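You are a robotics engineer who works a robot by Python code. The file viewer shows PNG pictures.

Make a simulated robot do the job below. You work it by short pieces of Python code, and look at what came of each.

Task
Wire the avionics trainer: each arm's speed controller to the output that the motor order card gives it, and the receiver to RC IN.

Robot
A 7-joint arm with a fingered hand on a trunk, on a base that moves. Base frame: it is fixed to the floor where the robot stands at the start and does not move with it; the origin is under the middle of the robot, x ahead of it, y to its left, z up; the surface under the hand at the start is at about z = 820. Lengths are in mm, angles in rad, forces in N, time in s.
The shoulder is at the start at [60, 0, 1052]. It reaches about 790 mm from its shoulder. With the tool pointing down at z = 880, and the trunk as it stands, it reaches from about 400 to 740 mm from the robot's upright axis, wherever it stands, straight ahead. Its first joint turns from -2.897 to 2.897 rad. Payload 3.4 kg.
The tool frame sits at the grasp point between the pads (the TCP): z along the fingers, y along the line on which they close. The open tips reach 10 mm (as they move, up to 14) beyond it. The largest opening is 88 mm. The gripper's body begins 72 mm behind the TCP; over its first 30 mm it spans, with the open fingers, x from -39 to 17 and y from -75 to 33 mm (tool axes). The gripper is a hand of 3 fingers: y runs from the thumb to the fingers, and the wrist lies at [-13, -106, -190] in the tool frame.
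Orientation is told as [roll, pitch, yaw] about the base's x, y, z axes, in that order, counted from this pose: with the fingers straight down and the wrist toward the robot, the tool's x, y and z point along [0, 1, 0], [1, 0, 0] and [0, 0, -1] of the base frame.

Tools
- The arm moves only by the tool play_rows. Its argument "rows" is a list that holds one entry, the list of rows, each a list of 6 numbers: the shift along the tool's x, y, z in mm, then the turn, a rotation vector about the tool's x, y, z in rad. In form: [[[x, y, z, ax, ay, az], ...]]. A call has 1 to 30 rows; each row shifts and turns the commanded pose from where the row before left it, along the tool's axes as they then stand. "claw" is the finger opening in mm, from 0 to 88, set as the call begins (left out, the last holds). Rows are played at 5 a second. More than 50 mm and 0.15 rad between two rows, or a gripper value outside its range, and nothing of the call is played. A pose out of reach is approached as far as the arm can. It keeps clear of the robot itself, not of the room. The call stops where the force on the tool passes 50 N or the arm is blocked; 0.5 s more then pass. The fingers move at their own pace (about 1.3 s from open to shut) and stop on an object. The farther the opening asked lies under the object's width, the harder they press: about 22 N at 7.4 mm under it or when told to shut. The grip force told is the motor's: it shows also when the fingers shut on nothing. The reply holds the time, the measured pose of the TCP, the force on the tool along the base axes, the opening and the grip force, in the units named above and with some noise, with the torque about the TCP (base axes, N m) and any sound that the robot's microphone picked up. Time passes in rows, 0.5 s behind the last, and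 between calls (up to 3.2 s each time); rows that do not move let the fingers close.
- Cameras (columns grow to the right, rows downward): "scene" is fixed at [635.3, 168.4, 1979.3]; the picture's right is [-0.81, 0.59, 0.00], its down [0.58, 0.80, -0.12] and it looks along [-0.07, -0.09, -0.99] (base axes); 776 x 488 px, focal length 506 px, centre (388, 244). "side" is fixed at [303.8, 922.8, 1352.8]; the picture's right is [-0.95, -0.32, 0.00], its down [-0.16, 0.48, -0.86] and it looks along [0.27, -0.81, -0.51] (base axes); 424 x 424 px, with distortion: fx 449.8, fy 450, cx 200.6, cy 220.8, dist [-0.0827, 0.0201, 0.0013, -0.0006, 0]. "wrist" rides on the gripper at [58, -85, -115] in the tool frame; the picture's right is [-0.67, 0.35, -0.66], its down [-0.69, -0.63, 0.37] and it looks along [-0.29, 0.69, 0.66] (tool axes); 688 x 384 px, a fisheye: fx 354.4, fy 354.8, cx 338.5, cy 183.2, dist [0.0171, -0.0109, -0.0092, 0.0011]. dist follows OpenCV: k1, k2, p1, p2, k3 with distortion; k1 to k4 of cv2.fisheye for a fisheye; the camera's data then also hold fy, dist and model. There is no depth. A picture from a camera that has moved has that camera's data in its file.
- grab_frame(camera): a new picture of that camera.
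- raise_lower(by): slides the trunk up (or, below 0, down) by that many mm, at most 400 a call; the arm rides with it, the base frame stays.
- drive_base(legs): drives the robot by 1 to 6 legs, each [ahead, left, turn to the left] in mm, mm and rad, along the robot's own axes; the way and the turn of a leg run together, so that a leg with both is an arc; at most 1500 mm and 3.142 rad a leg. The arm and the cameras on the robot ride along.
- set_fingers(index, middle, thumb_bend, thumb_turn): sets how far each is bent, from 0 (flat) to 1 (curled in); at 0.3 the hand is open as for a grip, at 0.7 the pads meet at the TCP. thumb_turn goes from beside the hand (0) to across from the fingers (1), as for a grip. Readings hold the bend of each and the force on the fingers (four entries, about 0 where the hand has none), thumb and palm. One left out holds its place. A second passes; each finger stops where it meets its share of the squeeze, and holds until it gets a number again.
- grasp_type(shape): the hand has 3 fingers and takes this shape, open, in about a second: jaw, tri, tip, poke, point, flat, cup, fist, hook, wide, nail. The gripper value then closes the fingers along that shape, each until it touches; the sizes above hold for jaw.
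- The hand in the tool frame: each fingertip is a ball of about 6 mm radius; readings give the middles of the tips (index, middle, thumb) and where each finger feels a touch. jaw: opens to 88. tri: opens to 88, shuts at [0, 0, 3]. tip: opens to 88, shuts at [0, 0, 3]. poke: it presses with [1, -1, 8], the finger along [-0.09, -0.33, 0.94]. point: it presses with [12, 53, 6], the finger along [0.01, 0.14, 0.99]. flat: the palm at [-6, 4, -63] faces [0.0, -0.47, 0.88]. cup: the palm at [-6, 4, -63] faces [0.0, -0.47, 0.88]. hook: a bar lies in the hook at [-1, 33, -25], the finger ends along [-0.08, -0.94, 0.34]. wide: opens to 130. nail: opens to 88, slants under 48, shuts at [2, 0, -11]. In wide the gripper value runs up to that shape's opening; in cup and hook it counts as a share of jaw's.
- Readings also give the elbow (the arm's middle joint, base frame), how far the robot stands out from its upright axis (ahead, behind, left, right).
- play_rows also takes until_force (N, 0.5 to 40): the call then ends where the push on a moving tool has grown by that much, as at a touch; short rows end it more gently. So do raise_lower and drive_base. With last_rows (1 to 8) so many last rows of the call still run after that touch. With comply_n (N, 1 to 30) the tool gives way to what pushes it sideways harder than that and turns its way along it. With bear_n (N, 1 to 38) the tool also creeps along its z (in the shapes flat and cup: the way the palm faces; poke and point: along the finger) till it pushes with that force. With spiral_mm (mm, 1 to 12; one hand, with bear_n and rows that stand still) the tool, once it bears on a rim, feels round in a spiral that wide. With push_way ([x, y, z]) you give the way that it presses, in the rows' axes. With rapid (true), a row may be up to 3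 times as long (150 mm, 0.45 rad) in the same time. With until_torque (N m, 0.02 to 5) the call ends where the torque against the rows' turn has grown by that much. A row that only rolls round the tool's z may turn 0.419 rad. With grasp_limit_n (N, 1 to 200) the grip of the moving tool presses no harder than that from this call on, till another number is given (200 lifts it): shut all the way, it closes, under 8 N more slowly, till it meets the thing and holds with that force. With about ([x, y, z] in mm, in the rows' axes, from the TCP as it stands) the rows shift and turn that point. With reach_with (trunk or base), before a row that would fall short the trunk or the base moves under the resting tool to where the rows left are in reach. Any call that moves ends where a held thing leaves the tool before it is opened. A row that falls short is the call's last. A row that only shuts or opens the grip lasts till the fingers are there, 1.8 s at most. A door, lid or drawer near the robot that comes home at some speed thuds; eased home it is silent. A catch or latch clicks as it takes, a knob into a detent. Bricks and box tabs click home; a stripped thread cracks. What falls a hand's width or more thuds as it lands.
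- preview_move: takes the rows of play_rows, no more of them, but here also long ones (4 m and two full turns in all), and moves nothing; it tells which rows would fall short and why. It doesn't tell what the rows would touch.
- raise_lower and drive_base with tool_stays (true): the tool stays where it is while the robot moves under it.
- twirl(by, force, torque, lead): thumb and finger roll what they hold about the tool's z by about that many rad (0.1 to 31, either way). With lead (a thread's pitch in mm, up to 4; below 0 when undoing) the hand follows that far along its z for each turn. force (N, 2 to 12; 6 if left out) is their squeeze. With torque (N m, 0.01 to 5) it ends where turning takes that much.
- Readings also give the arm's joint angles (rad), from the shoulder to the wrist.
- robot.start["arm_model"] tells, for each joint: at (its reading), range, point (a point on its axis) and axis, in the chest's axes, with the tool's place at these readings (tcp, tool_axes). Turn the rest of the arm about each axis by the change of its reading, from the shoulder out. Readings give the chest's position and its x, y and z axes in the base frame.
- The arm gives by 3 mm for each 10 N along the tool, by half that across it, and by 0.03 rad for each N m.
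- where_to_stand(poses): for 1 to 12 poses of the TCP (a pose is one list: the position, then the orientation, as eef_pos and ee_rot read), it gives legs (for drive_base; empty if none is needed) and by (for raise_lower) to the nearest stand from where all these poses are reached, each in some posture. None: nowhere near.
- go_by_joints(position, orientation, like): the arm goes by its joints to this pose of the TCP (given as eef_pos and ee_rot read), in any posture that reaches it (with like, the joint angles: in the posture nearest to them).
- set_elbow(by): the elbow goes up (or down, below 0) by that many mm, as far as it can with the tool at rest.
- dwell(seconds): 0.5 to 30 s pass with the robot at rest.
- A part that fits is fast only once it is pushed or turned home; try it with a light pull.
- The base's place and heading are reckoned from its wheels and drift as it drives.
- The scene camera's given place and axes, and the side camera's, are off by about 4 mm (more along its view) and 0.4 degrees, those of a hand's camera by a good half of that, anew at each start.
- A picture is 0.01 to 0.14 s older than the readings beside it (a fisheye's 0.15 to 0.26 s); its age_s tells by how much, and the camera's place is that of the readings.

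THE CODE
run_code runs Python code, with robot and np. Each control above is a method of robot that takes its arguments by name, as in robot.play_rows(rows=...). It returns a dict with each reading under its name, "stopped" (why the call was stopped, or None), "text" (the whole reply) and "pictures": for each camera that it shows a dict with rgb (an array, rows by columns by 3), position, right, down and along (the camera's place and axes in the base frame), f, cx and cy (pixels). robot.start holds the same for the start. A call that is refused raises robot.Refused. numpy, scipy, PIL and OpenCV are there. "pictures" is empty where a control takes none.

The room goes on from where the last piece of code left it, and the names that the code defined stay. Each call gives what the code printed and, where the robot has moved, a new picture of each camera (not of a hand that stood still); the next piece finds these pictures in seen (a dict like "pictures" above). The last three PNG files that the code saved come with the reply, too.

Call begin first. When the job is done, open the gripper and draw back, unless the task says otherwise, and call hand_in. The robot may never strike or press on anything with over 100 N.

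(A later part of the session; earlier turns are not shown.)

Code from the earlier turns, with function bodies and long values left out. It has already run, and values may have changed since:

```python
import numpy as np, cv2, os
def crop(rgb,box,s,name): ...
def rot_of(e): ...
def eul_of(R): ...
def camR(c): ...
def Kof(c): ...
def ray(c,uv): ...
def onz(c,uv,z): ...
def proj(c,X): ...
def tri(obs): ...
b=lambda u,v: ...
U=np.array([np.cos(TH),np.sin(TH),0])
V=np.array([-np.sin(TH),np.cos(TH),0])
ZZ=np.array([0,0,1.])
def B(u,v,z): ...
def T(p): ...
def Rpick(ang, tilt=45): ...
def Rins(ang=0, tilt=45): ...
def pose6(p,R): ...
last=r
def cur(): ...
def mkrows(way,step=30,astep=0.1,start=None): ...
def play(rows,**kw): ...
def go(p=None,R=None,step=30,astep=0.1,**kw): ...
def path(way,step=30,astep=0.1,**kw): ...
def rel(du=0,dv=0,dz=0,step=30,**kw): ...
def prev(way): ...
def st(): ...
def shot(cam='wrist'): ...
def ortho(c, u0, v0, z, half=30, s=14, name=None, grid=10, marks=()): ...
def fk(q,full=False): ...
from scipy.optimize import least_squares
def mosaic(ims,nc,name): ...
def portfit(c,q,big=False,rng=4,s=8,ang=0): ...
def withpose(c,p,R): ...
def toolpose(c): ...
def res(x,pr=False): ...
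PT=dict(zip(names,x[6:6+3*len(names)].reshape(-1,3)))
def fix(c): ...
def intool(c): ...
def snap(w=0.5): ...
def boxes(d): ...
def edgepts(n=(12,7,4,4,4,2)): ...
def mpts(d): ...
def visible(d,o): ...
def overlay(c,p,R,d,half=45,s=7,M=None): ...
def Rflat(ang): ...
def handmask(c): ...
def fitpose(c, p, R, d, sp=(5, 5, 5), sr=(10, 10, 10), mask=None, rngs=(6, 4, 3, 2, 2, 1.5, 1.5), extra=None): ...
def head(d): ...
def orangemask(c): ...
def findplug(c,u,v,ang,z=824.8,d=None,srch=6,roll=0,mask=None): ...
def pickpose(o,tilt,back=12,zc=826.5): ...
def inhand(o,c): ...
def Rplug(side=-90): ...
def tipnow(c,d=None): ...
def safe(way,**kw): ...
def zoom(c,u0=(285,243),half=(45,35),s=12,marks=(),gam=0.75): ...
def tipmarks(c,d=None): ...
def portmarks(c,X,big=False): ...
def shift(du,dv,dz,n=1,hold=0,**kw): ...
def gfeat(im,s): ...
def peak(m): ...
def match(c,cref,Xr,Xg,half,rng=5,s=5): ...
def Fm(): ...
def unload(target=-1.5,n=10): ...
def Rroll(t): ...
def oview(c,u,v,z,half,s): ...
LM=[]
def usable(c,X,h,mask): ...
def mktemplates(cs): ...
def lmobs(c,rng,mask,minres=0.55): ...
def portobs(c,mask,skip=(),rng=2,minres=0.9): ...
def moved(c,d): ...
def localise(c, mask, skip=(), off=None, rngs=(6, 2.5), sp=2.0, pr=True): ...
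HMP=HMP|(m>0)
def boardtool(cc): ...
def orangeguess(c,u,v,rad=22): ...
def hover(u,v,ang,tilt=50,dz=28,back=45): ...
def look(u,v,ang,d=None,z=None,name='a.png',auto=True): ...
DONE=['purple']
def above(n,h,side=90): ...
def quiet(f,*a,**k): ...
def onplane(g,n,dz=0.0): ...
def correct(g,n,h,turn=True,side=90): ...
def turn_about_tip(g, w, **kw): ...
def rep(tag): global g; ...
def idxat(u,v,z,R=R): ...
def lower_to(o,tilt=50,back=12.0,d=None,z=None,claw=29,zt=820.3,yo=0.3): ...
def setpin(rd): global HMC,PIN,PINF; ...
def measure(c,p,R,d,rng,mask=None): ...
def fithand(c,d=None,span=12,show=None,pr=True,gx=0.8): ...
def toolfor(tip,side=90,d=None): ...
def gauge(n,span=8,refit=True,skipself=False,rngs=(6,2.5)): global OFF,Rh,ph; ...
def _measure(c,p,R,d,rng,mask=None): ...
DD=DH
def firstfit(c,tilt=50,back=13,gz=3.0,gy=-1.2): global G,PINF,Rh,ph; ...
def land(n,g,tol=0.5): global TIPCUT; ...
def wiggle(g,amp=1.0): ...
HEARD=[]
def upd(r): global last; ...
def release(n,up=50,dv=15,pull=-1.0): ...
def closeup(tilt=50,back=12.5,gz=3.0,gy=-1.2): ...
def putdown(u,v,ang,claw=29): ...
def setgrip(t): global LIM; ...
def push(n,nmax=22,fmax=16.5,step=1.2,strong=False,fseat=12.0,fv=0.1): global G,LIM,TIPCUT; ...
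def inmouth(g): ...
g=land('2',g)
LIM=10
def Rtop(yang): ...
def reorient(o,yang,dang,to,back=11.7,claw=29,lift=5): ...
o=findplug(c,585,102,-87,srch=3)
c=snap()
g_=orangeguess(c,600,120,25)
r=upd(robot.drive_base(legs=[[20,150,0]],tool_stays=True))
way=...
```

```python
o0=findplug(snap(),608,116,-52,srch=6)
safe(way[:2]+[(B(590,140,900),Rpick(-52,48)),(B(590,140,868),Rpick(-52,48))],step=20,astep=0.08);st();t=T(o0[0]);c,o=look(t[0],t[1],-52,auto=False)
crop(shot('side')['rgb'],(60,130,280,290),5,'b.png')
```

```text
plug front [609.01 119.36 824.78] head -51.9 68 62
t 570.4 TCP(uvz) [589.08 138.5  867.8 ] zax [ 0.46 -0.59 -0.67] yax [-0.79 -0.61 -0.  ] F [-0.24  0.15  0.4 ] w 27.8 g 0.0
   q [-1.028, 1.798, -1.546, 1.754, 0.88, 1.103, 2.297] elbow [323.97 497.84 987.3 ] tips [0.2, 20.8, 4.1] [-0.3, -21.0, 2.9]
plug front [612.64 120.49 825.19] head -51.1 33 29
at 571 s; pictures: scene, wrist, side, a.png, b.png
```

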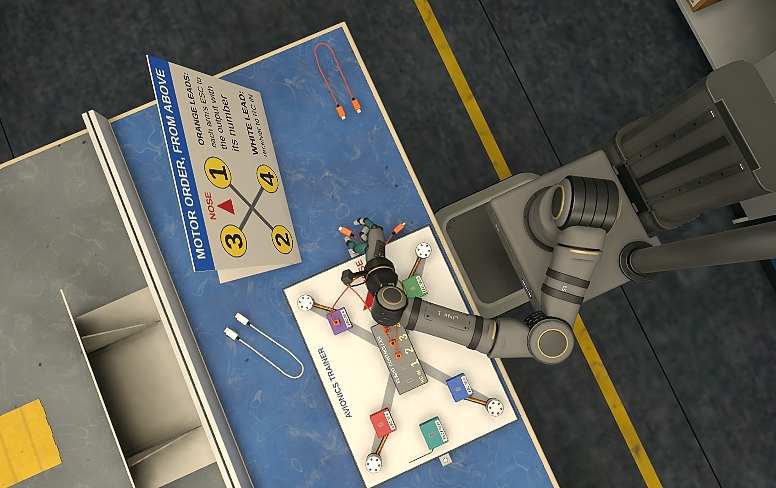

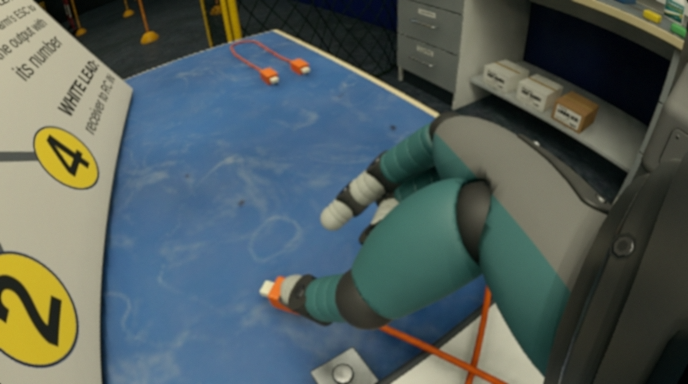

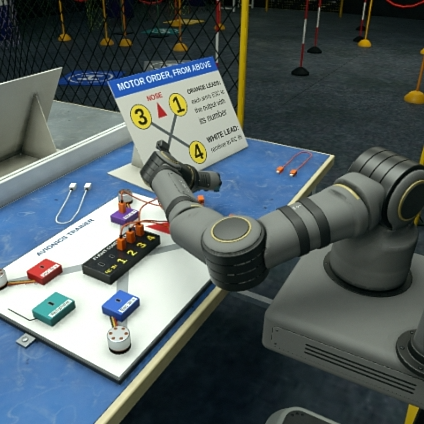

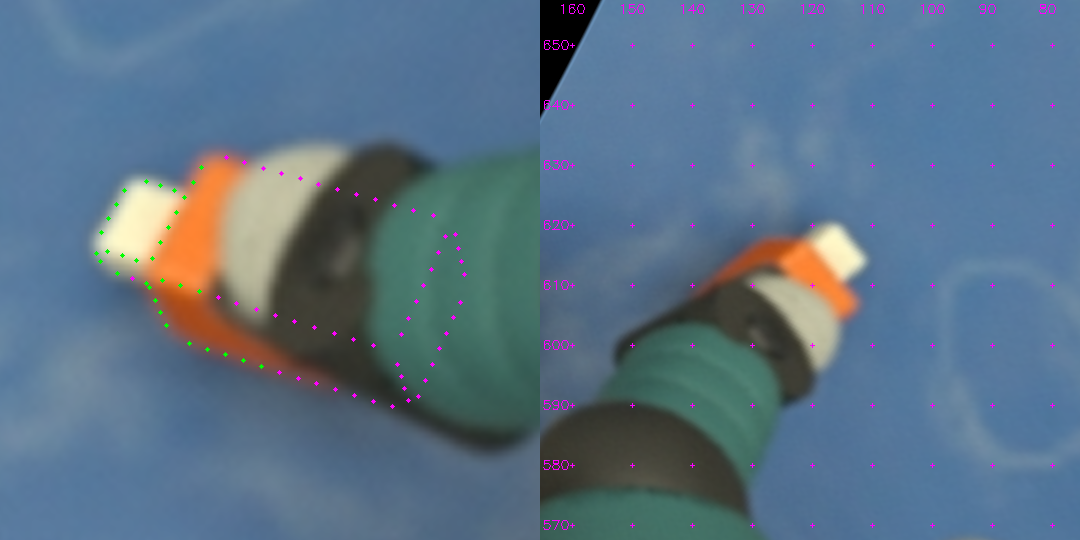

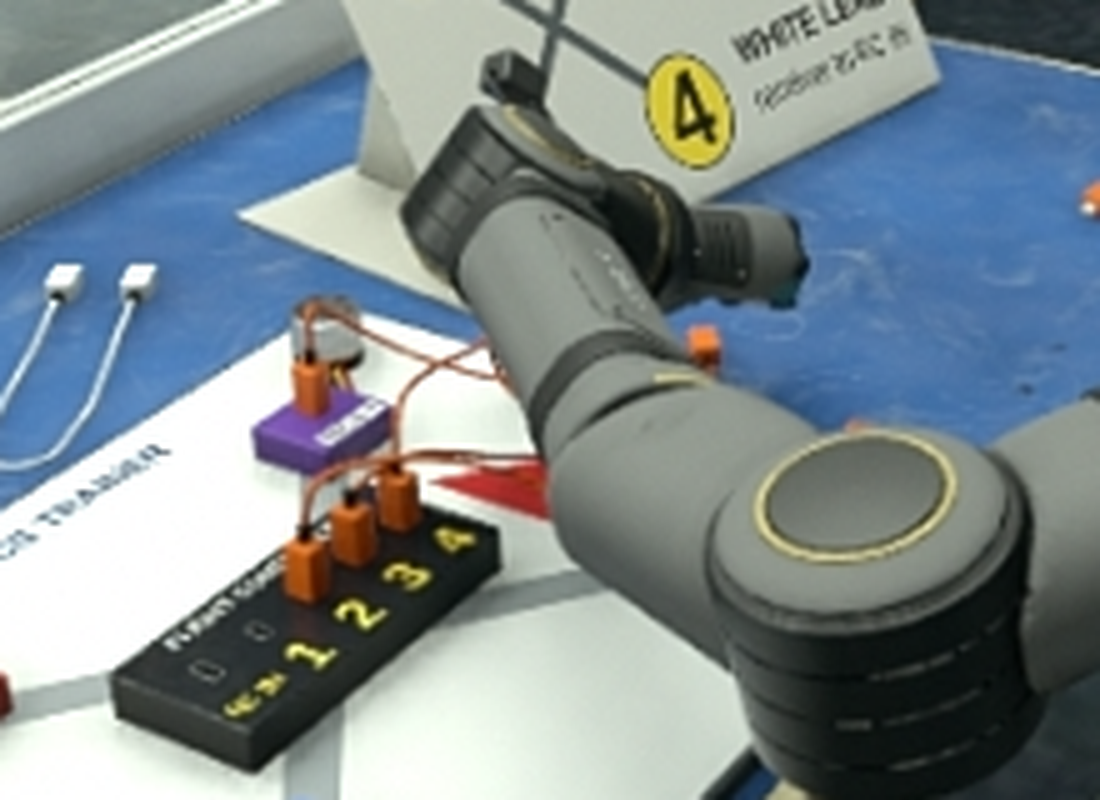

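```python
r=upd(robot.set_elbow(by=170));st();print(r['text'][-300:])
```

```text
t 572.5 TCP(uvz) [589.33 138.76 867.9 ] zax [ 0.46 -0.59 -0.67] yax [-0.79 -0.61 -0.  ] F [ 0.04 -0.2  -0.2 ] w 27.8 g 0.0
   q [-0.831, 1.131, -1.016, 1.752, -0.119, 0.869, 2.962] elbow [ 346.57  458.37 1142.2 ] tips [0.2, 20.8, 4.1] [-0.3, -21.0, 2.9]
, 0.869, 2.962]
elbow: [434.3, 376.3, 1142.2]
trunk travel left (down, up): [-521.0, 69.0]
robot x, y, heading: [161.9, 265.8, -0.195]
stands out: [543.0, 275.0, 279.0, 278.0]
chest position: [164.7, 265.0, 1047.7]
chest axes: [[0.982, -0.189, 0.0001], [0.189, 0.982, -0.0008], [0.0001, 0.0008, 1.0]]
at 572 s; pictures: scene, wrist, side
```

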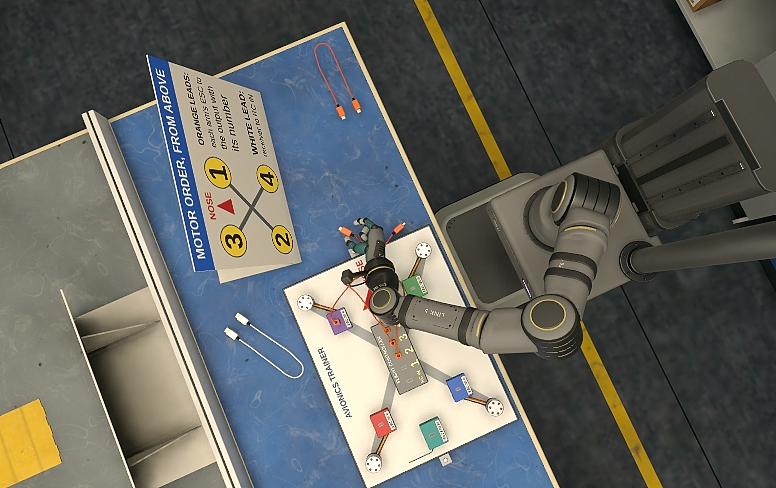

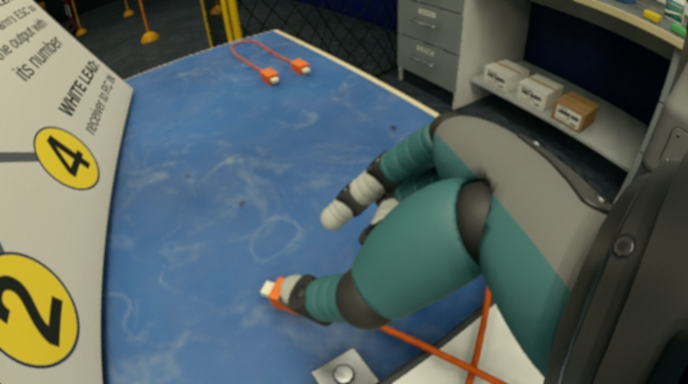

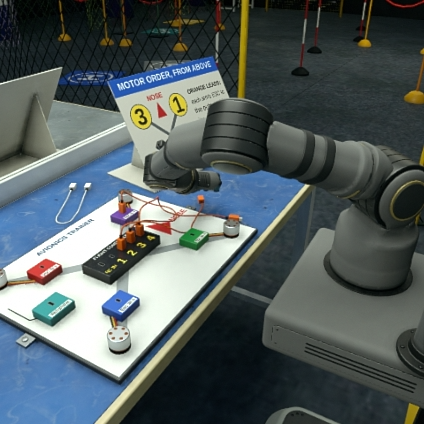

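```python
def closeup(tilt=50,back=12.5,gz=3.0,gy=-1.0):
    global LIM
    if Fm()[2]>1.0: shift(0,0,0.5)
    LIM=10;r=play([[0]*6]*8,claw=0,grasp_limit_n=10)
    if r['stopped']: play([[0]*6]*6,claw=0)
    setgrip(10);shift(0,0,12,n=4);setgrip(10);c3=snap();st();print('touch',last.get('touch'))
    return c3,firstfit(c3,tilt,back,gz,gy)
c,o=lower_to(o,tilt=48,back=12.5,yo=0.5);z0=zoom(c,u0=(315,245),half=(40,40),s=7,gam=1)
crop(shot('side')['rgb'],(60,130,280,290),5,'b.png')
if cur()[0][2]<832: c3,sh=closeup(48);mosaic([z0]+sh,2,'a.png')
```

```text
plug front [611.69 120.48 825.16] head -51.0 60 55
residual [-0.17 -1.96 -8.66]
STOPPED: stopped in row 10: the force on the tool changed by as much as was ask
t 577.8 TCP(uvz) [605.15 129.75 829.3 ] zax [ 0.47 -0.58 -0.67] yax [-0.78 -0.63 -0.  ] F [-0.61  0.6   0.84] w 27.8 g 0.0
   q [-0.838, 1.381, -1.11, 1.658, 0.188, 0.836, 2.796] elbow [ 357.76  467.8  1084.3 ] tips [0.2, 20.8, 4.1] [-0.3, -21.0, 2.9]
touch [None, None, [-5.1, -23.2, 9.3]] [0.0, 0.0, 0.0, 0.1, 1.1, 0.0]
limit 22.0 grip 9.8
t 582.4 TCP(uvz) [602.55 128.49 841.3 ] zax [ 0.47 -0.58 -0.67] yax [-0.78 -0.63 -0.  ] F [-0.11  0.03 -0.16] w 8.3 g 9.8
   q [-0.848, 1.356, -1.126, 1.674, 0.18, 0.843, 2.78] elbow [ 356.98  469.99 1090.6 ] tips [3.2, 9.2, 4.2] [2.5, -11.8, 2.2]
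touch [[3.1, 6.2, 4.1], None, [2.3, -7.8, 1.7]]
in hand [ 7.65 -4.1  10.91] pivot 51.4 width [-0.05 -1.   -0.03] n 39 35 g [-10.4   -1.34   2.98] pin [ 2.75 -0.98  3.  ]
at 583 s; pictures: scene, wrist, side, b.png, a.png
```

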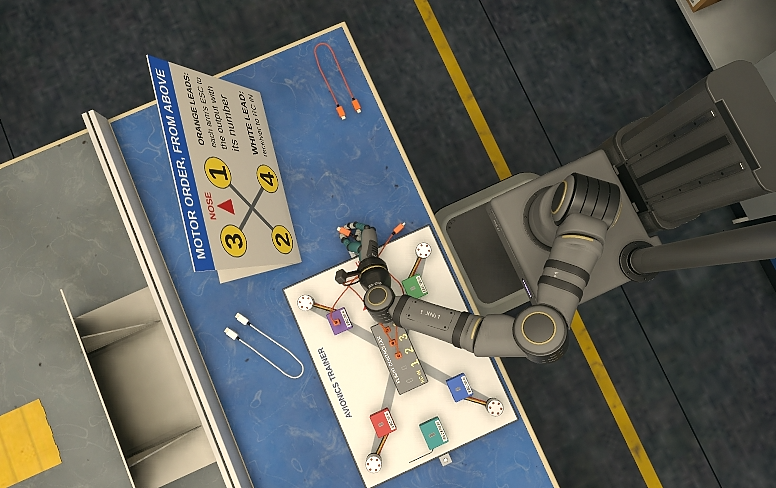

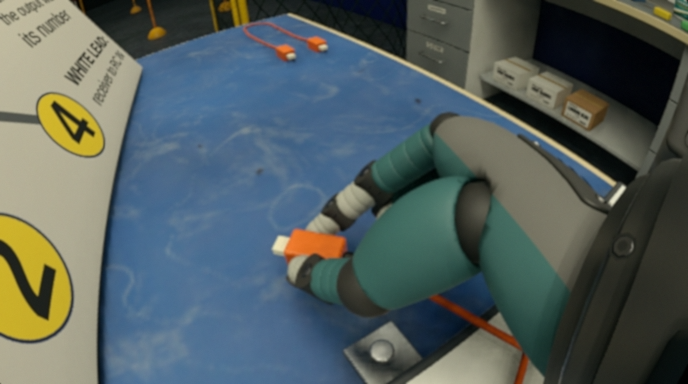

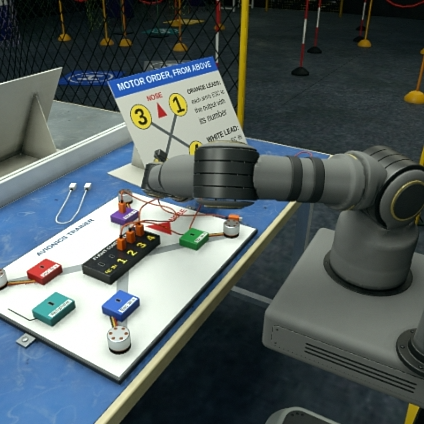

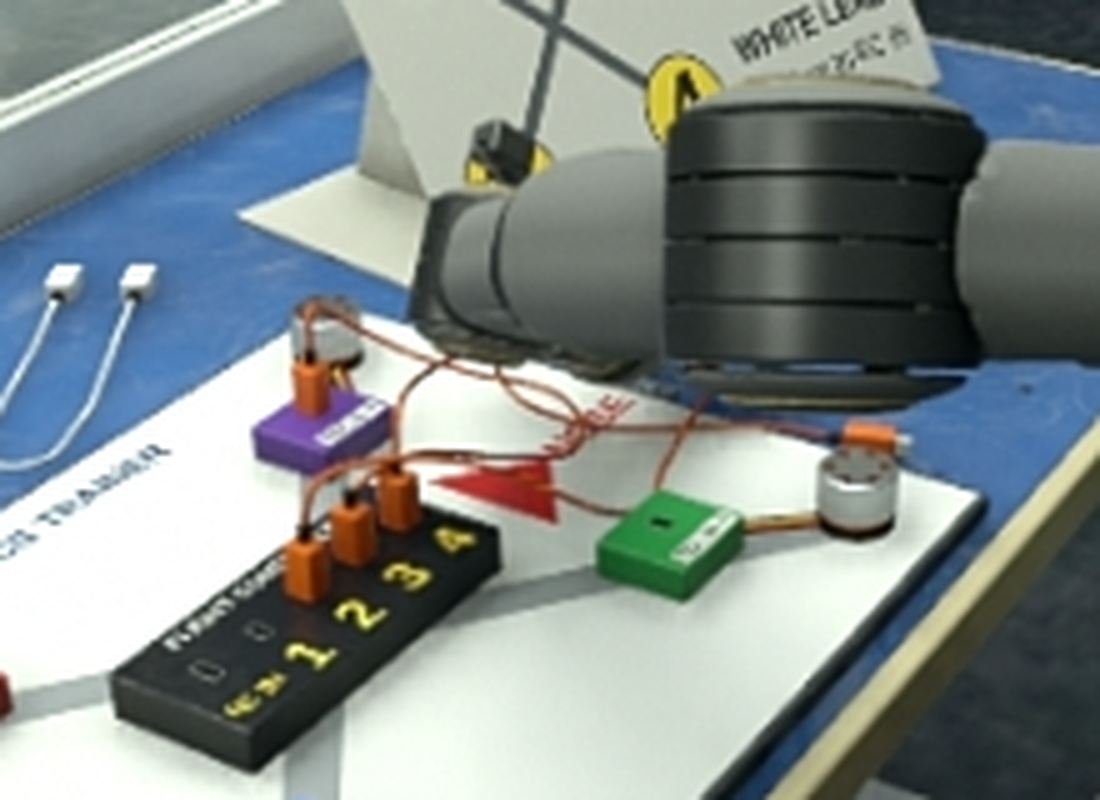

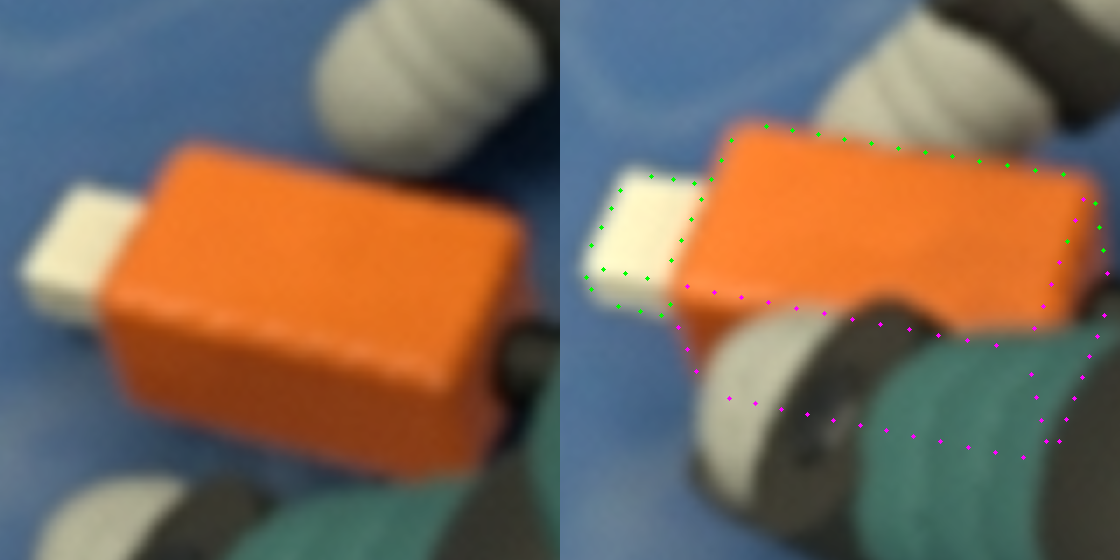

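```python
safe([(B(605,140,890),None),(B(610,200,970),Rpick(-40,40)),(B(620,270,1030),Rpick(20,25)),(B(635,330,1060),Rpick(90,10))],step=15,astep=0.08,until_force=4);st()
r=upd(robot.drive_base(legs=[[0,130,0]],tool_stays=True));print(T(r['chest position']),r['robot x, y, heading'])
OFF=np.array([0,-3,0.])
c=snap();ph,Rh=fithand(c,span=8)
safe([(B(680,470,1060),Rroll(-20)),(B(705,560,1000),Rroll(-38)),above('red',50)],step=15,astep=0.08,until_force=4);st();setgrip(10)
g=gauge('red',rngs=(16,5,2.5));mosaic([g['im']],1,'a.png')
```

```text
t 596.6 TCP(uvz) [ 635.9   331.35 1060.  ] zax [-0.    0.17 -0.98] yax [ 1. -0. -0.] F [-0.19 -0.55 -0.6 ] w 8.4 g 10.0
   q [-1.929, -0.291, -1.808, 1.778, -0.272, 0.642, 0.258] elbow [ 227.02  229.62 1297.2 ] tips [0.5, 7.8, 2.5] [0.8, -12.4, 2.7]
[ 103.21  426.38 1048.  ] [189.4, 397.2, -0.189]
in hand [ 7.37 -3.57 10.64] pivot 47.0 width [ 0.02 -1.    0.01] n 39 31 g [-11.21  -0.32   2.71] pin [ 0.89 -2.16  2.64]
Traceback (most recent call last):
  File "code77", line 6, in <module>
    safe([(B(680,470,1060),Rroll(-20)),(B(705,560,1000),Rroll(-38)),above('red',50)],step=15,astep=0.08,until_force=4);st();setgrip(10)
    ~~~~^^^^^^^^^^^^^^^^^^^^^^^^^^^^^^^^^^^^^^^^^^^^^^^^^^^^^^^^^^^^^^^^^^^^^^^^^^^^^^^^^^^^^^^^^^^^^^^^^^^^^^^^^^^^^^
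  File "code19", line 5, in safe
    raise RuntimeError(t)
RuntimeError: would fall short: row 2, 3 (row 2: joint 1 at its end (1 is at the shoulder); short by 18.0 mm and 0.052 rad; another posture of the arm reaches the last pose; with reach_with the robot looks for a place from which the rows are in reach)
fingertips at the last pose, as now bent (base frame): [[809.0, 385.0, 919.0], [806.0, 416.0, 962.0], [789.0, 391.0, 919.0]]
at 600 s; pictures: scene, wrist, side
```

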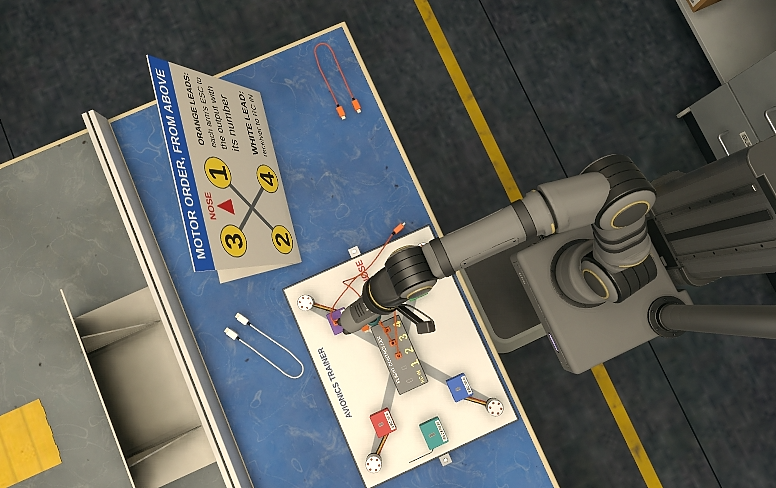

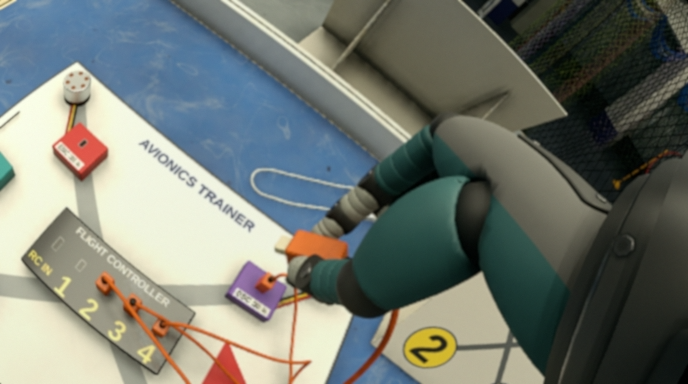

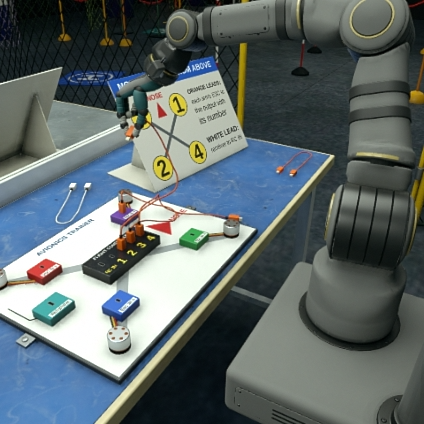

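```python
r=upd(robot.drive_base(legs=[[0,140,-0.018]],until_force=4));print(T(r['chest position']),r['robot x, y, heading']);st()
safe([(B(680,500,1050),Rroll(-20)),(B(705,560,1000),Rroll(-38)),above('red',55)],step=15,astep=0.08,until_force=4);st();setgrip(10)
c=snap();mosaic([ortho(c,680,520,850.7,(70,70),6,grid=20)],1,'a.png')
```

```text
[ 100.83  566.95 1048.9 ] [219.9, 533.7, -0.212]
t 603.7 TCP(uvz) [ 633.61  466.22 1060.5 ] zax [ 0.    0.17 -0.98] yax [ 1.   -0.02  0.  ] F [-0.41  0.01  0.9 ] w 8.1 g 9.9
   q [-1.731, -0.511, -1.805, 1.646, -0.309, 0.747, -0.028] elbow [ 215.98  439.82 1272.7 ] tips [0.5, 7.8, 2.5] [0.5, -12.4, 3.1]
t 613.0 TCP(uvz) [705.23 548.21 925.6 ] zax [-0.   -0.68 -0.73] yax [ 1.    0.   -0.01] F [-0.26  0.25  0.  ] w 8.0 g 9.6
   q [-2.625, -0.967, -2.075, 1.588, -1.909, 1.276, 0.878] elbow [ 370.43  482.25 1181.6 ] tips [0.5, 7.8, 2.5] [-0.5, -13.8, 3.0]
at 614 s; pictures: scene, wrist, side, a.png
```

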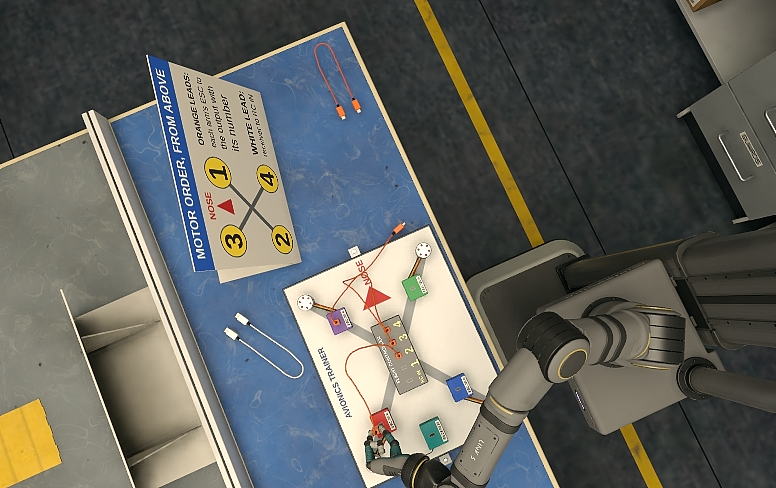

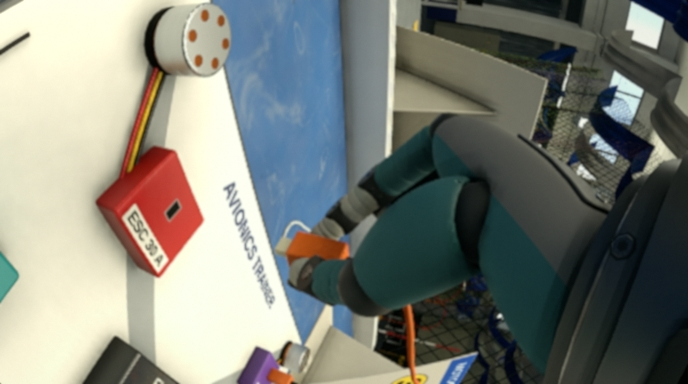

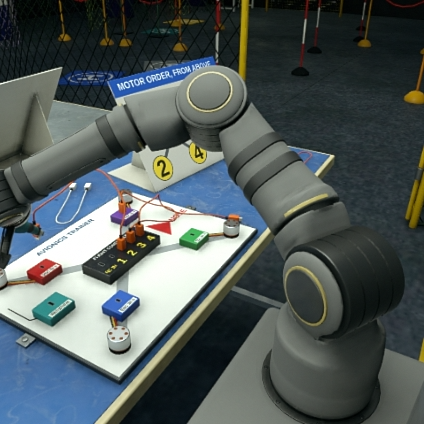

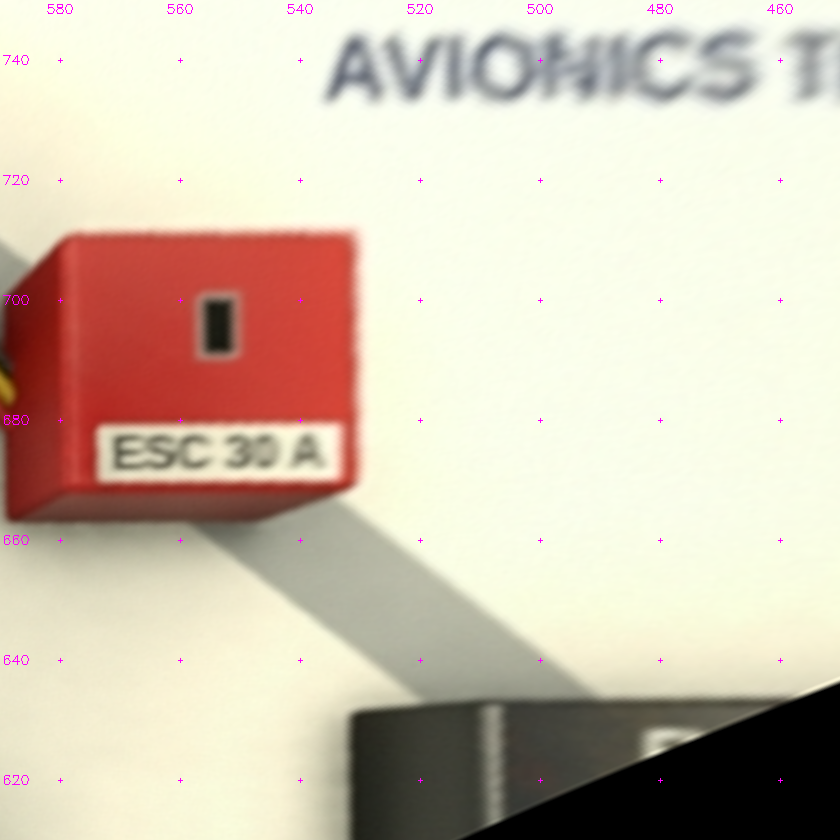

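```python
YAW=-5.
def localise(c,mask,skip=(),off=None,rngs=(6,2.5),sp=2.0,pr=True,sy=None):
    d0=np.zeros(6);d0[5]=YAW;sy=(2.0 if sp<=2 else 10) if sy is None else sy
    if off is not None: d0[:3]=off
    d=d0.copy();sg=np.array([sp,sp,0.7,1.5,1.5,sy])
    for rng in rngs:
        cc=moved(c,d);ob=[(B(*LM[k]['X']),uv) for k,uv,_ in lmobs(cc,rng,mask,0.45)]+[(B(*PT[n]),uv) for n,uv,_ in portobs(cc,mask,skip,rng=min(rng,4),minres=0.7)]
        if not ob: raise RuntimeError('no landmarks')
        X=np.array([o[0] for o in ob]);uv=np.array([o[1] for o in ob])
        def rs(d):
            e=((proj(moved(c,d),X)-uv)/0.2).ravel();return np.r_[np.sign(e)*2*np.sqrt(np.log1p((e/2)**2)),(d-d0)/sg]
        so=least_squares(lambda d:np.r_[((proj(moved(c,d),X)-uv)/1.0).ravel(),(d-d0)/sg],d,loss='soft_l1');so=least_squares(rs,so.x);d=so.x
    e=np.linalg.norm(proj(moved(c,d),X)-uv,axis=1);localise.d=d
    if pr: print('loc n',len(e),'med px %.2f'%np.median(e),'max %.1f'%e.max(),'d',d,'sd',np.sqrt(np.diag(np.linalg.inv(so.jac.T@so.jac)))[[0,1,2,5]])
    return moved(c,d),d
OFF=np.array([4.2,-12.2,0])
g=gauge('red',rngs=(8,4,2.5));YAW=localise.d[5]
correct(g,'red',12);g=gauge('red');ims=[g['im']]
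correct(g,'red',4);g=gauge('red',4);ims.append(g['im']);mosaic(ims,1,'a.png')
```

```text
loc n 7 med px 0.04 max 0.1 d [  6.17 -11.92  -0.47  -0.05   0.45 -10.86] sd [0.2  0.29 0.4  0.84]
in hand [ 7.11 -3.8  10.69] pivot 48.1 width [ 0.02 -1.    0.01] n 45 40 g [-11.16  -0.43   2.64] pin [ 0.81 -2.21  2.66]
tip-port [ 6.02 -8.68 55.58] axis [ 0.01 -0.02 -1.  ] width [-1.    0.02 -0.01] F [-0.18  0.03 -0.48]
loc n 3 med px 0.10 max 0.2 d [  6.76 -11.84   0.54  -0.33  -0.1  -11.12] sd [0.41 0.56 0.4  1.85]
in hand [ 7.08 -3.86 10.72] pivot 48.7 width [ 0.03 -1.   -0.01] n 46 40 g [-11.13  -0.3    2.67] pin [ 0.93 -2.34  2.63]
tip-port [-2.92 -0.   12.04] axis [ 0.01 -0.01 -1.  ] width [-1.    0.02 -0.01] F [-0.05 -0.12 -0.14]
loc n 2 med px 0.11 max 0.1 d [  6.26 -10.35   0.22  -0.23  -0.05 -11.07] sd [0.49 0.74 0.48 1.9 ]
in hand [ 7.13 -3.75 10.78] pivot 48.9 width [ 0.02 -1.    0.01] n 43 38 g [-11.34  -0.34   2.66] pin [ 0.88 -2.32  2.52]
tip-port [-0.2  -0.73  4.68] axis [ 0.02 -0.01 -1.  ] width [-1.   -0.   -0.02] F [-0.08  0.07 -0.09]
at 620 s; pictures: scene, wrist, side, a.png
```

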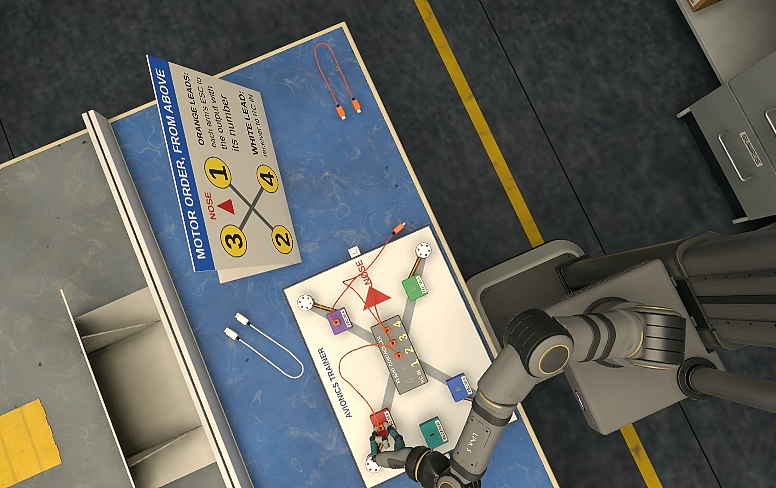

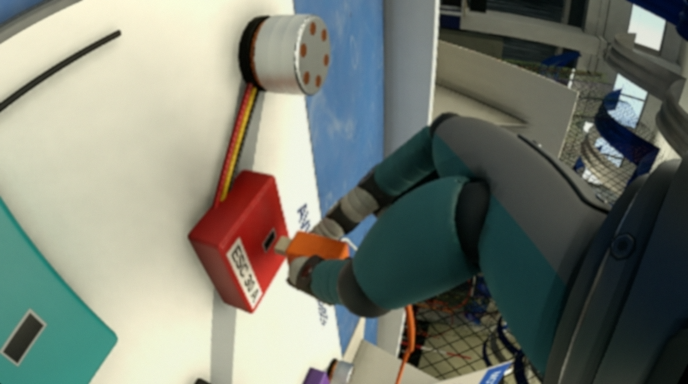

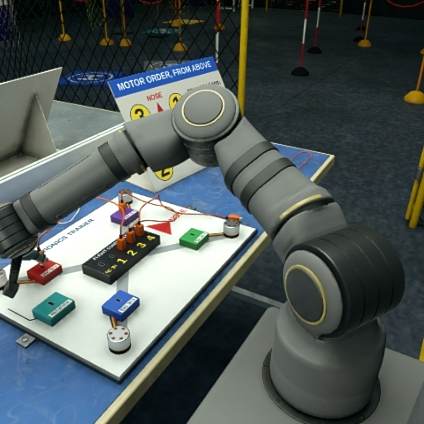

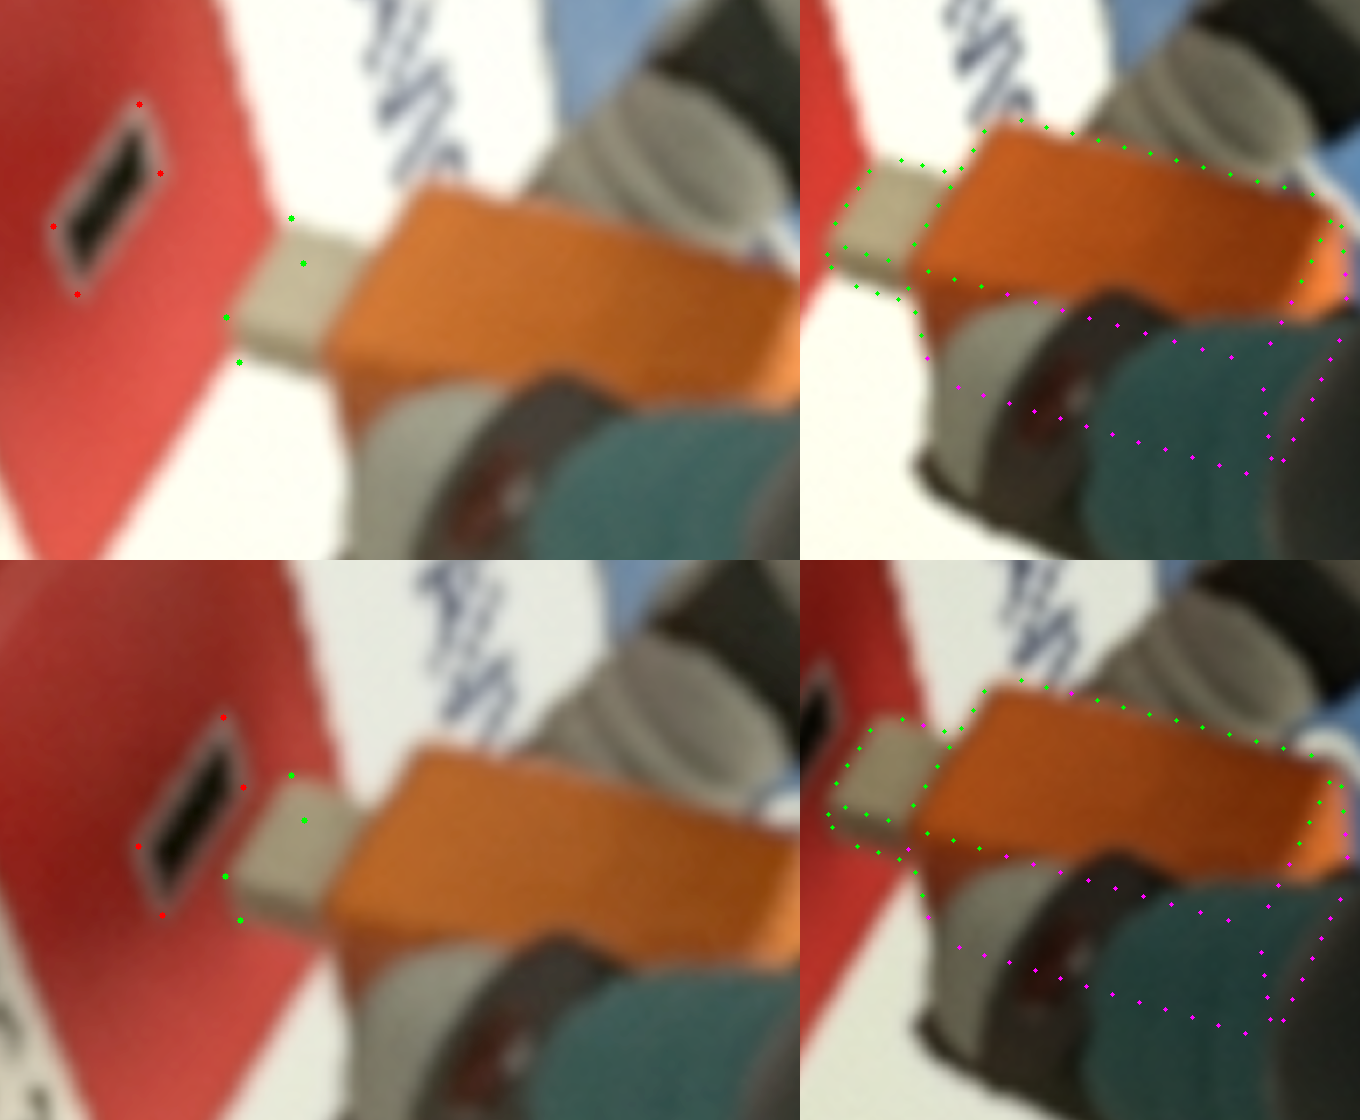

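```python
SP=0.7
def gauge(n,span=8,refit=True,skipself=False,rngs=(5,2.5)):
    global ph,Rh,OFF,YAW
    first=len(rngs)>2
    c=snap();cc,d_=localise(c,HMP,DONE+([n] if skipself else []),off=OFF,rngs=rngs,sp=8 if first else SP);p,R=boardtool(cc);k=1 if first else 0.35;OFF=(1-k)*OFF+k*d_[:3]*[1,1,0];YAW=(1-k)*YAW+k*d_[5]
    sh=[]
    if refit: ph,Rh=fithand(c,d=DD,span=span,show=sh)
    tip=p+R@(ph+DD[3]*Rh[:,0]);e=T(tip)-PT[n];ax=T(R@Rh[:,0]);wd=T(R@Rh[:,1])
    print('tip-port',e,'axis',ax,'width',wd,'F',Fm())
    im=zoom(cc,u0=(295,243),half=(50,35),s=8,marks=tipmarks(cc,DD)+portmarks(cc,PT[n],n in('RC','rx')))
    return dict(c=cc,p=p,R=R,e=e,ax=ax,im=np.hstack([im]+sh) if sh else im)
OFF=np.array([6.5,-11.7,0]);g=gauge('red',4);print(usable(g['c'],PT['rx'],(7,4),HMP),portfit(g['c'],PT['rx'],True,3))
g=land('red',g);ok=False
if inmouth(g): ok=push('red')
print(ok)
```

```text
loc n 2 med px 0.22 max 0.2 d [  6.59 -10.98  -0.12  -0.04   0.01 -10.8 ] sd [0.36 0.51 0.37 1.81]
in hand [ 7.17 -3.83 10.65] pivot 48.5 width [ 0.03 -1.   -0.  ] n 44 38 g [-11.19  -0.35   2.67] pin [ 0.94 -2.29  2.54]
tip-port [-0.01 -1.23  4.39] axis [ 0.01  0.   -1.  ] width [-1.    0.01 -0.01] F [-0.21 -0.22  0.23]
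0 (array([608.4 , 606.3 , 850.71]), 0.8576483130455017)
  tip [0.27 0.5  1.08] axis [ 0.02 -0.01]
  tip [0.04 0.01 1.51] axis [0.01 0.  ]
loc n 2 med px 0.11 max 0.1 d [  6.45 -10.99   0.07  -0.1   -0.01 -11.17] sd [0.36 0.51 0.35 1.8 ]
in hand [ 6.9  -4.13 10.63] pivot 48.9 width [ 0.01 -1.    0.  ] n 32 26 g [-10.92  -0.58   2.78] pin [ 1.   -2.3   2.61]
tip-port [-0.18 -0.09 -0.26] axis [-0.   -0.01 -1.  ] width [-1.   -0.01  0.  ] F [-0.76  0.24 -0.22]
pinch [ 0.4   2.79 18.32]
False
at 626 s; pictures: scene, wrist, side, a.png
```

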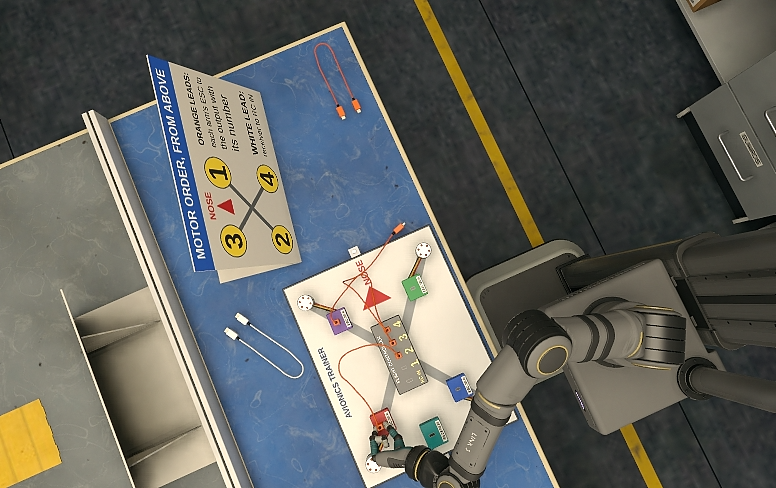

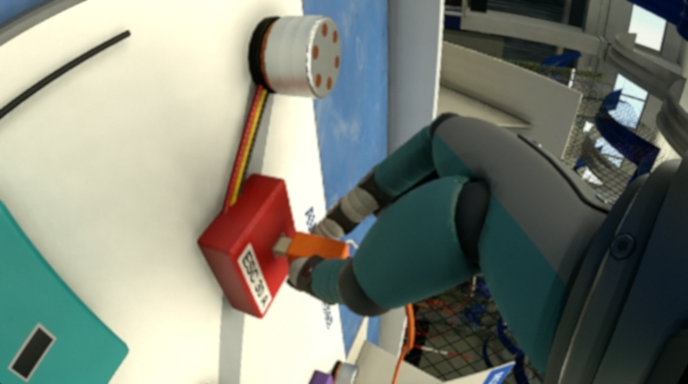

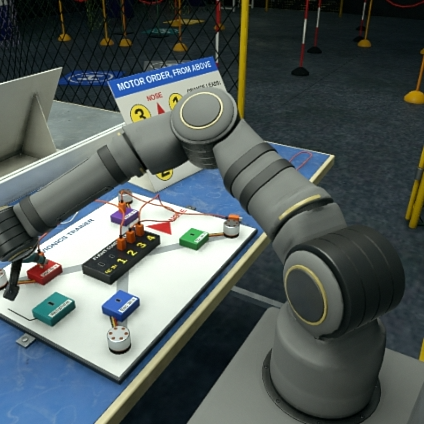

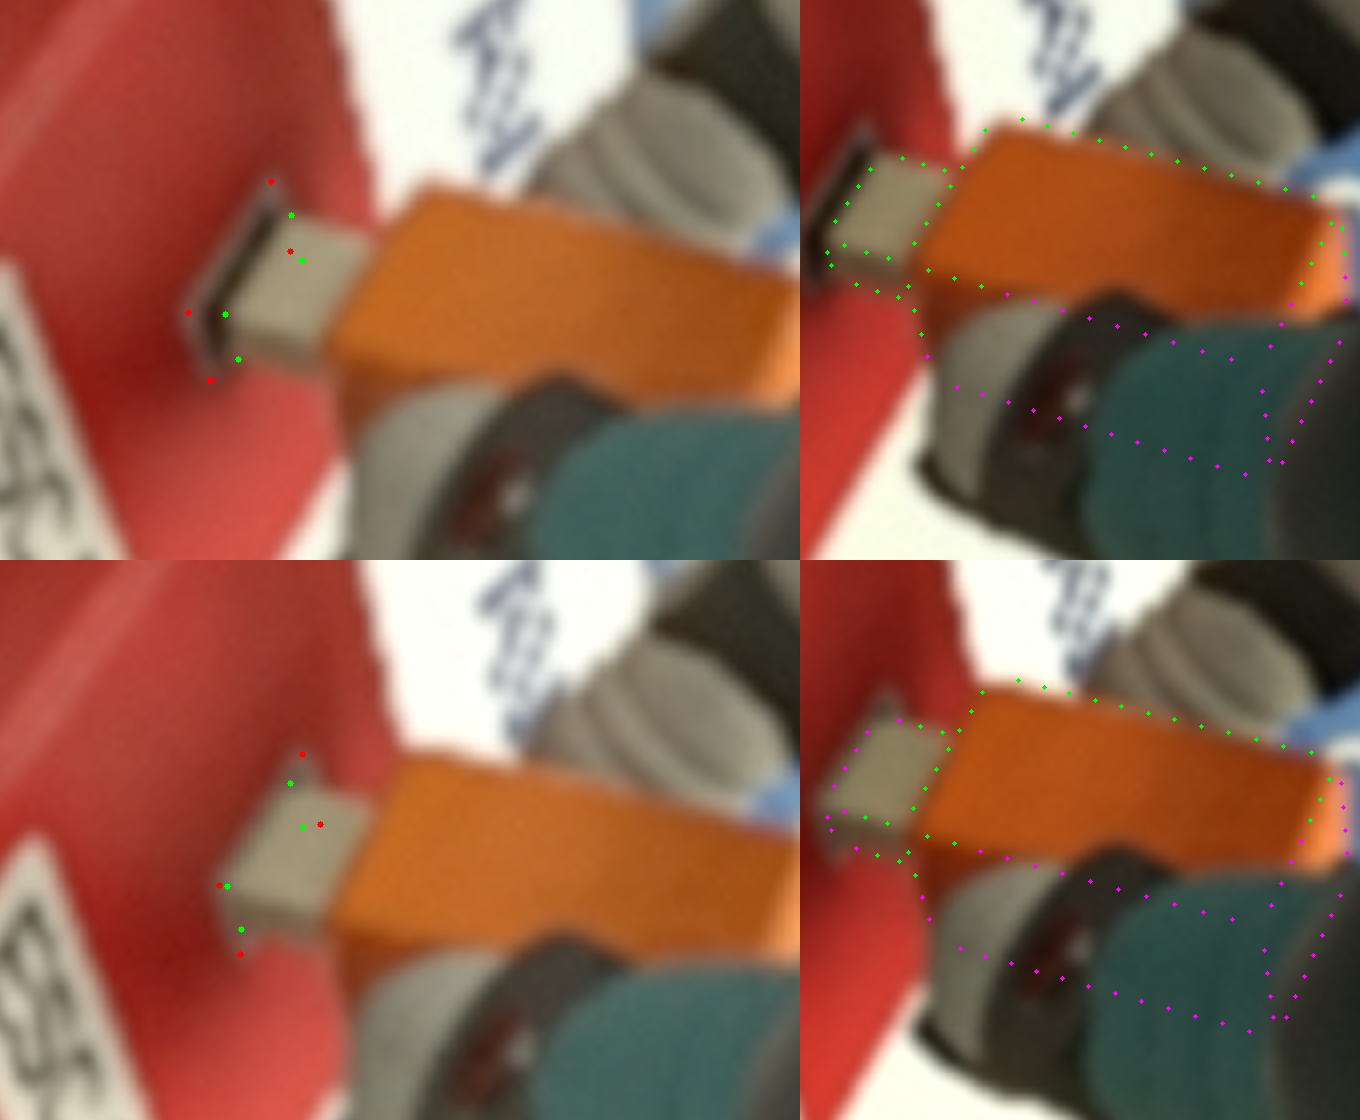

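```python
ok=push('red');print(ok)
```

```text
0 F [-1.09  0.19  2.36] tip [ 0.61 -0.19 -1.03] axis [-0.    0.03] gx -10.6 grip 22.0 
1 F [ 0.72 -0.89  5.52] tip [ 1.   -1.09 -1.08] axis [-0.04 -0.09] gx -10.2 grip 11.0 
  rocked [ 2.04 -1.23  3.48]
2 F [ 1.82 -0.18  7.69] tip [-0.4   0.74 -2.31] axis [-0.04 -0.05] gx -10.1 grip 11.0 
3 F [-1.52  0.72  5.61] tip [-1.06  1.49 -3.71] axis [-0.   0.1] gx -10.1 grip 18.2 
4 F [-1.37  0.87  5.9 ] tip [-0.94  1.55 -3.4 ] axis [-0.    0.09] gx -9.9 grip 18.3 
Traceback (most recent call last):
  File "code69", line 7, in push
    g=quiet(gauge,n,4,skipself=True);G[0]=0.5*G[0]+0.5*(Rh.T@(PIN-ph))[0];e=g['e'];snapped=len(HEARD)>n0
  File "code40", line 4, in quiet
    with contextlib.redirect_stdout(io.StringIO()): return f(*a,**k)
                                                           ~^^^^^^^^
  File "code80", line 6, in gauge
    c=snap();cc,d_=localise(c,HMP,DONE+([n] if skipself else []),off=OFF,rngs=rngs,sp=8 if first else SP);p,R=boardtool(cc);k=1 if first else 0.35;OFF=(1-k)*OFF+k*d_[:3]*[1,1,0];YAW=(1-k)*YAW+k*d_[5]
                   ~~~~~~~~^^^^^^^^^^^^^^^^^^^^^^^^^^^^^^^^^^^^^^^^^^^^^^^^^^^^^^^^^^^^^^^^^^^^^^^^^^^^^^
  File "code79", line 9, in localise
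    if not ob: raise RuntimeError('no landmarks')
               ^^^^^^^^^^^^^^^^^^^^^^^^^^^^^^^^^^
RuntimeError: no landmarks
at 643 s; pictures: scene, wrist, side
```

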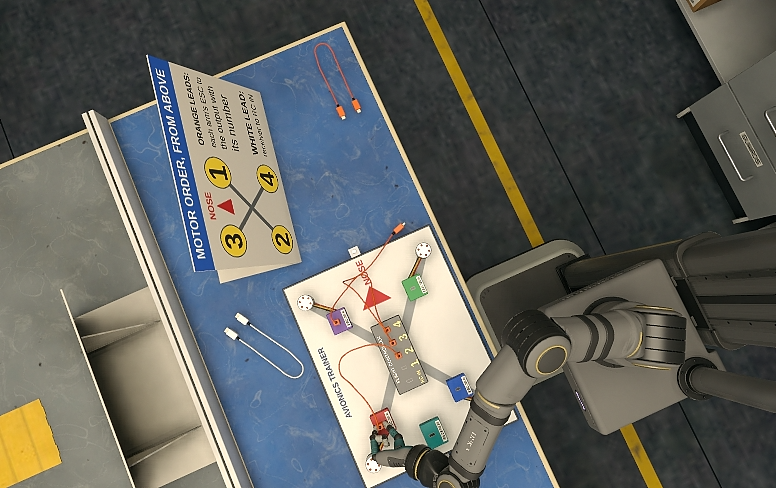

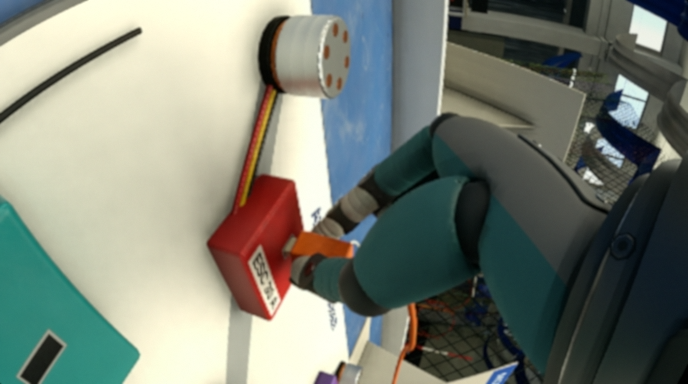

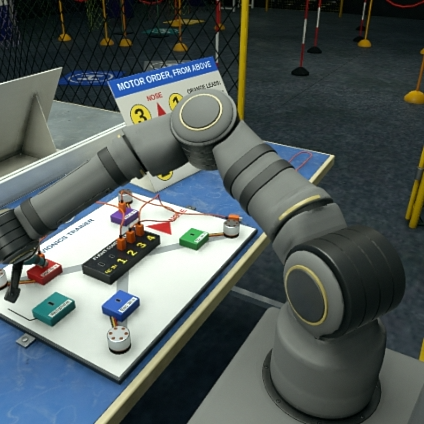

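```python
_localise=localise
def localise(c,mask,skip=(),off=None,**k):
    try: cc,d=_localise(c,mask,skip,off,**k)
    except RuntimeError:
        d=np.r_[off,0,0,YAW];cc=moved(c,d);print('no landmarks, readings only')
    localise.d=d;return cc,d
m=np.zeros((384,688),np.uint8)
cv2.fillPoly(m,[np.array([(283,268),(283,232),(318,214),(380,148),(435,110),(520,120),(687,150),(687,383),(540,383),(490,290),(380,322),(290,292)])],1);HMP=m>0
ok=push('red',strong=True);print(ok,HEARD)
```

```text
0 F [-0.22  0.84  8.42] tip [ 0.3   0.24 -3.42] axis [-0.01  0.03] gx -9.8 grip 18.4 
1 F [-0.17  0.88  6.77] tip [ 0.48 -0.07 -5.34] axis [-0.01  0.02] gx -9.7 grip 17.7 [(645.9, 'snap')]
2 F [-0.89  1.82  8.09] tip [ 0.5   0.   -6.37] axis [0.   0.03] gx -9.6 grip 18.3 [(645.9, 'snap')]
3 F [-1.29  1.76  9.5 ] tip [ 0.41 -0.1  -6.96] axis [-0.   -0.01] gx -9.5 grip 18.1 [(645.9, 'snap')]
4 F [-0.82  2.52 12.19] tip [ 0.9  -0.2  -6.99] axis [ 0.01 -0.01] gx -9.3 grip 18.6 [(645.9, 'snap')]
True [(510.7, 'snap'), (645.9, 'snap')]
at 652 s; pictures: scene, wrist, side, c.png
```

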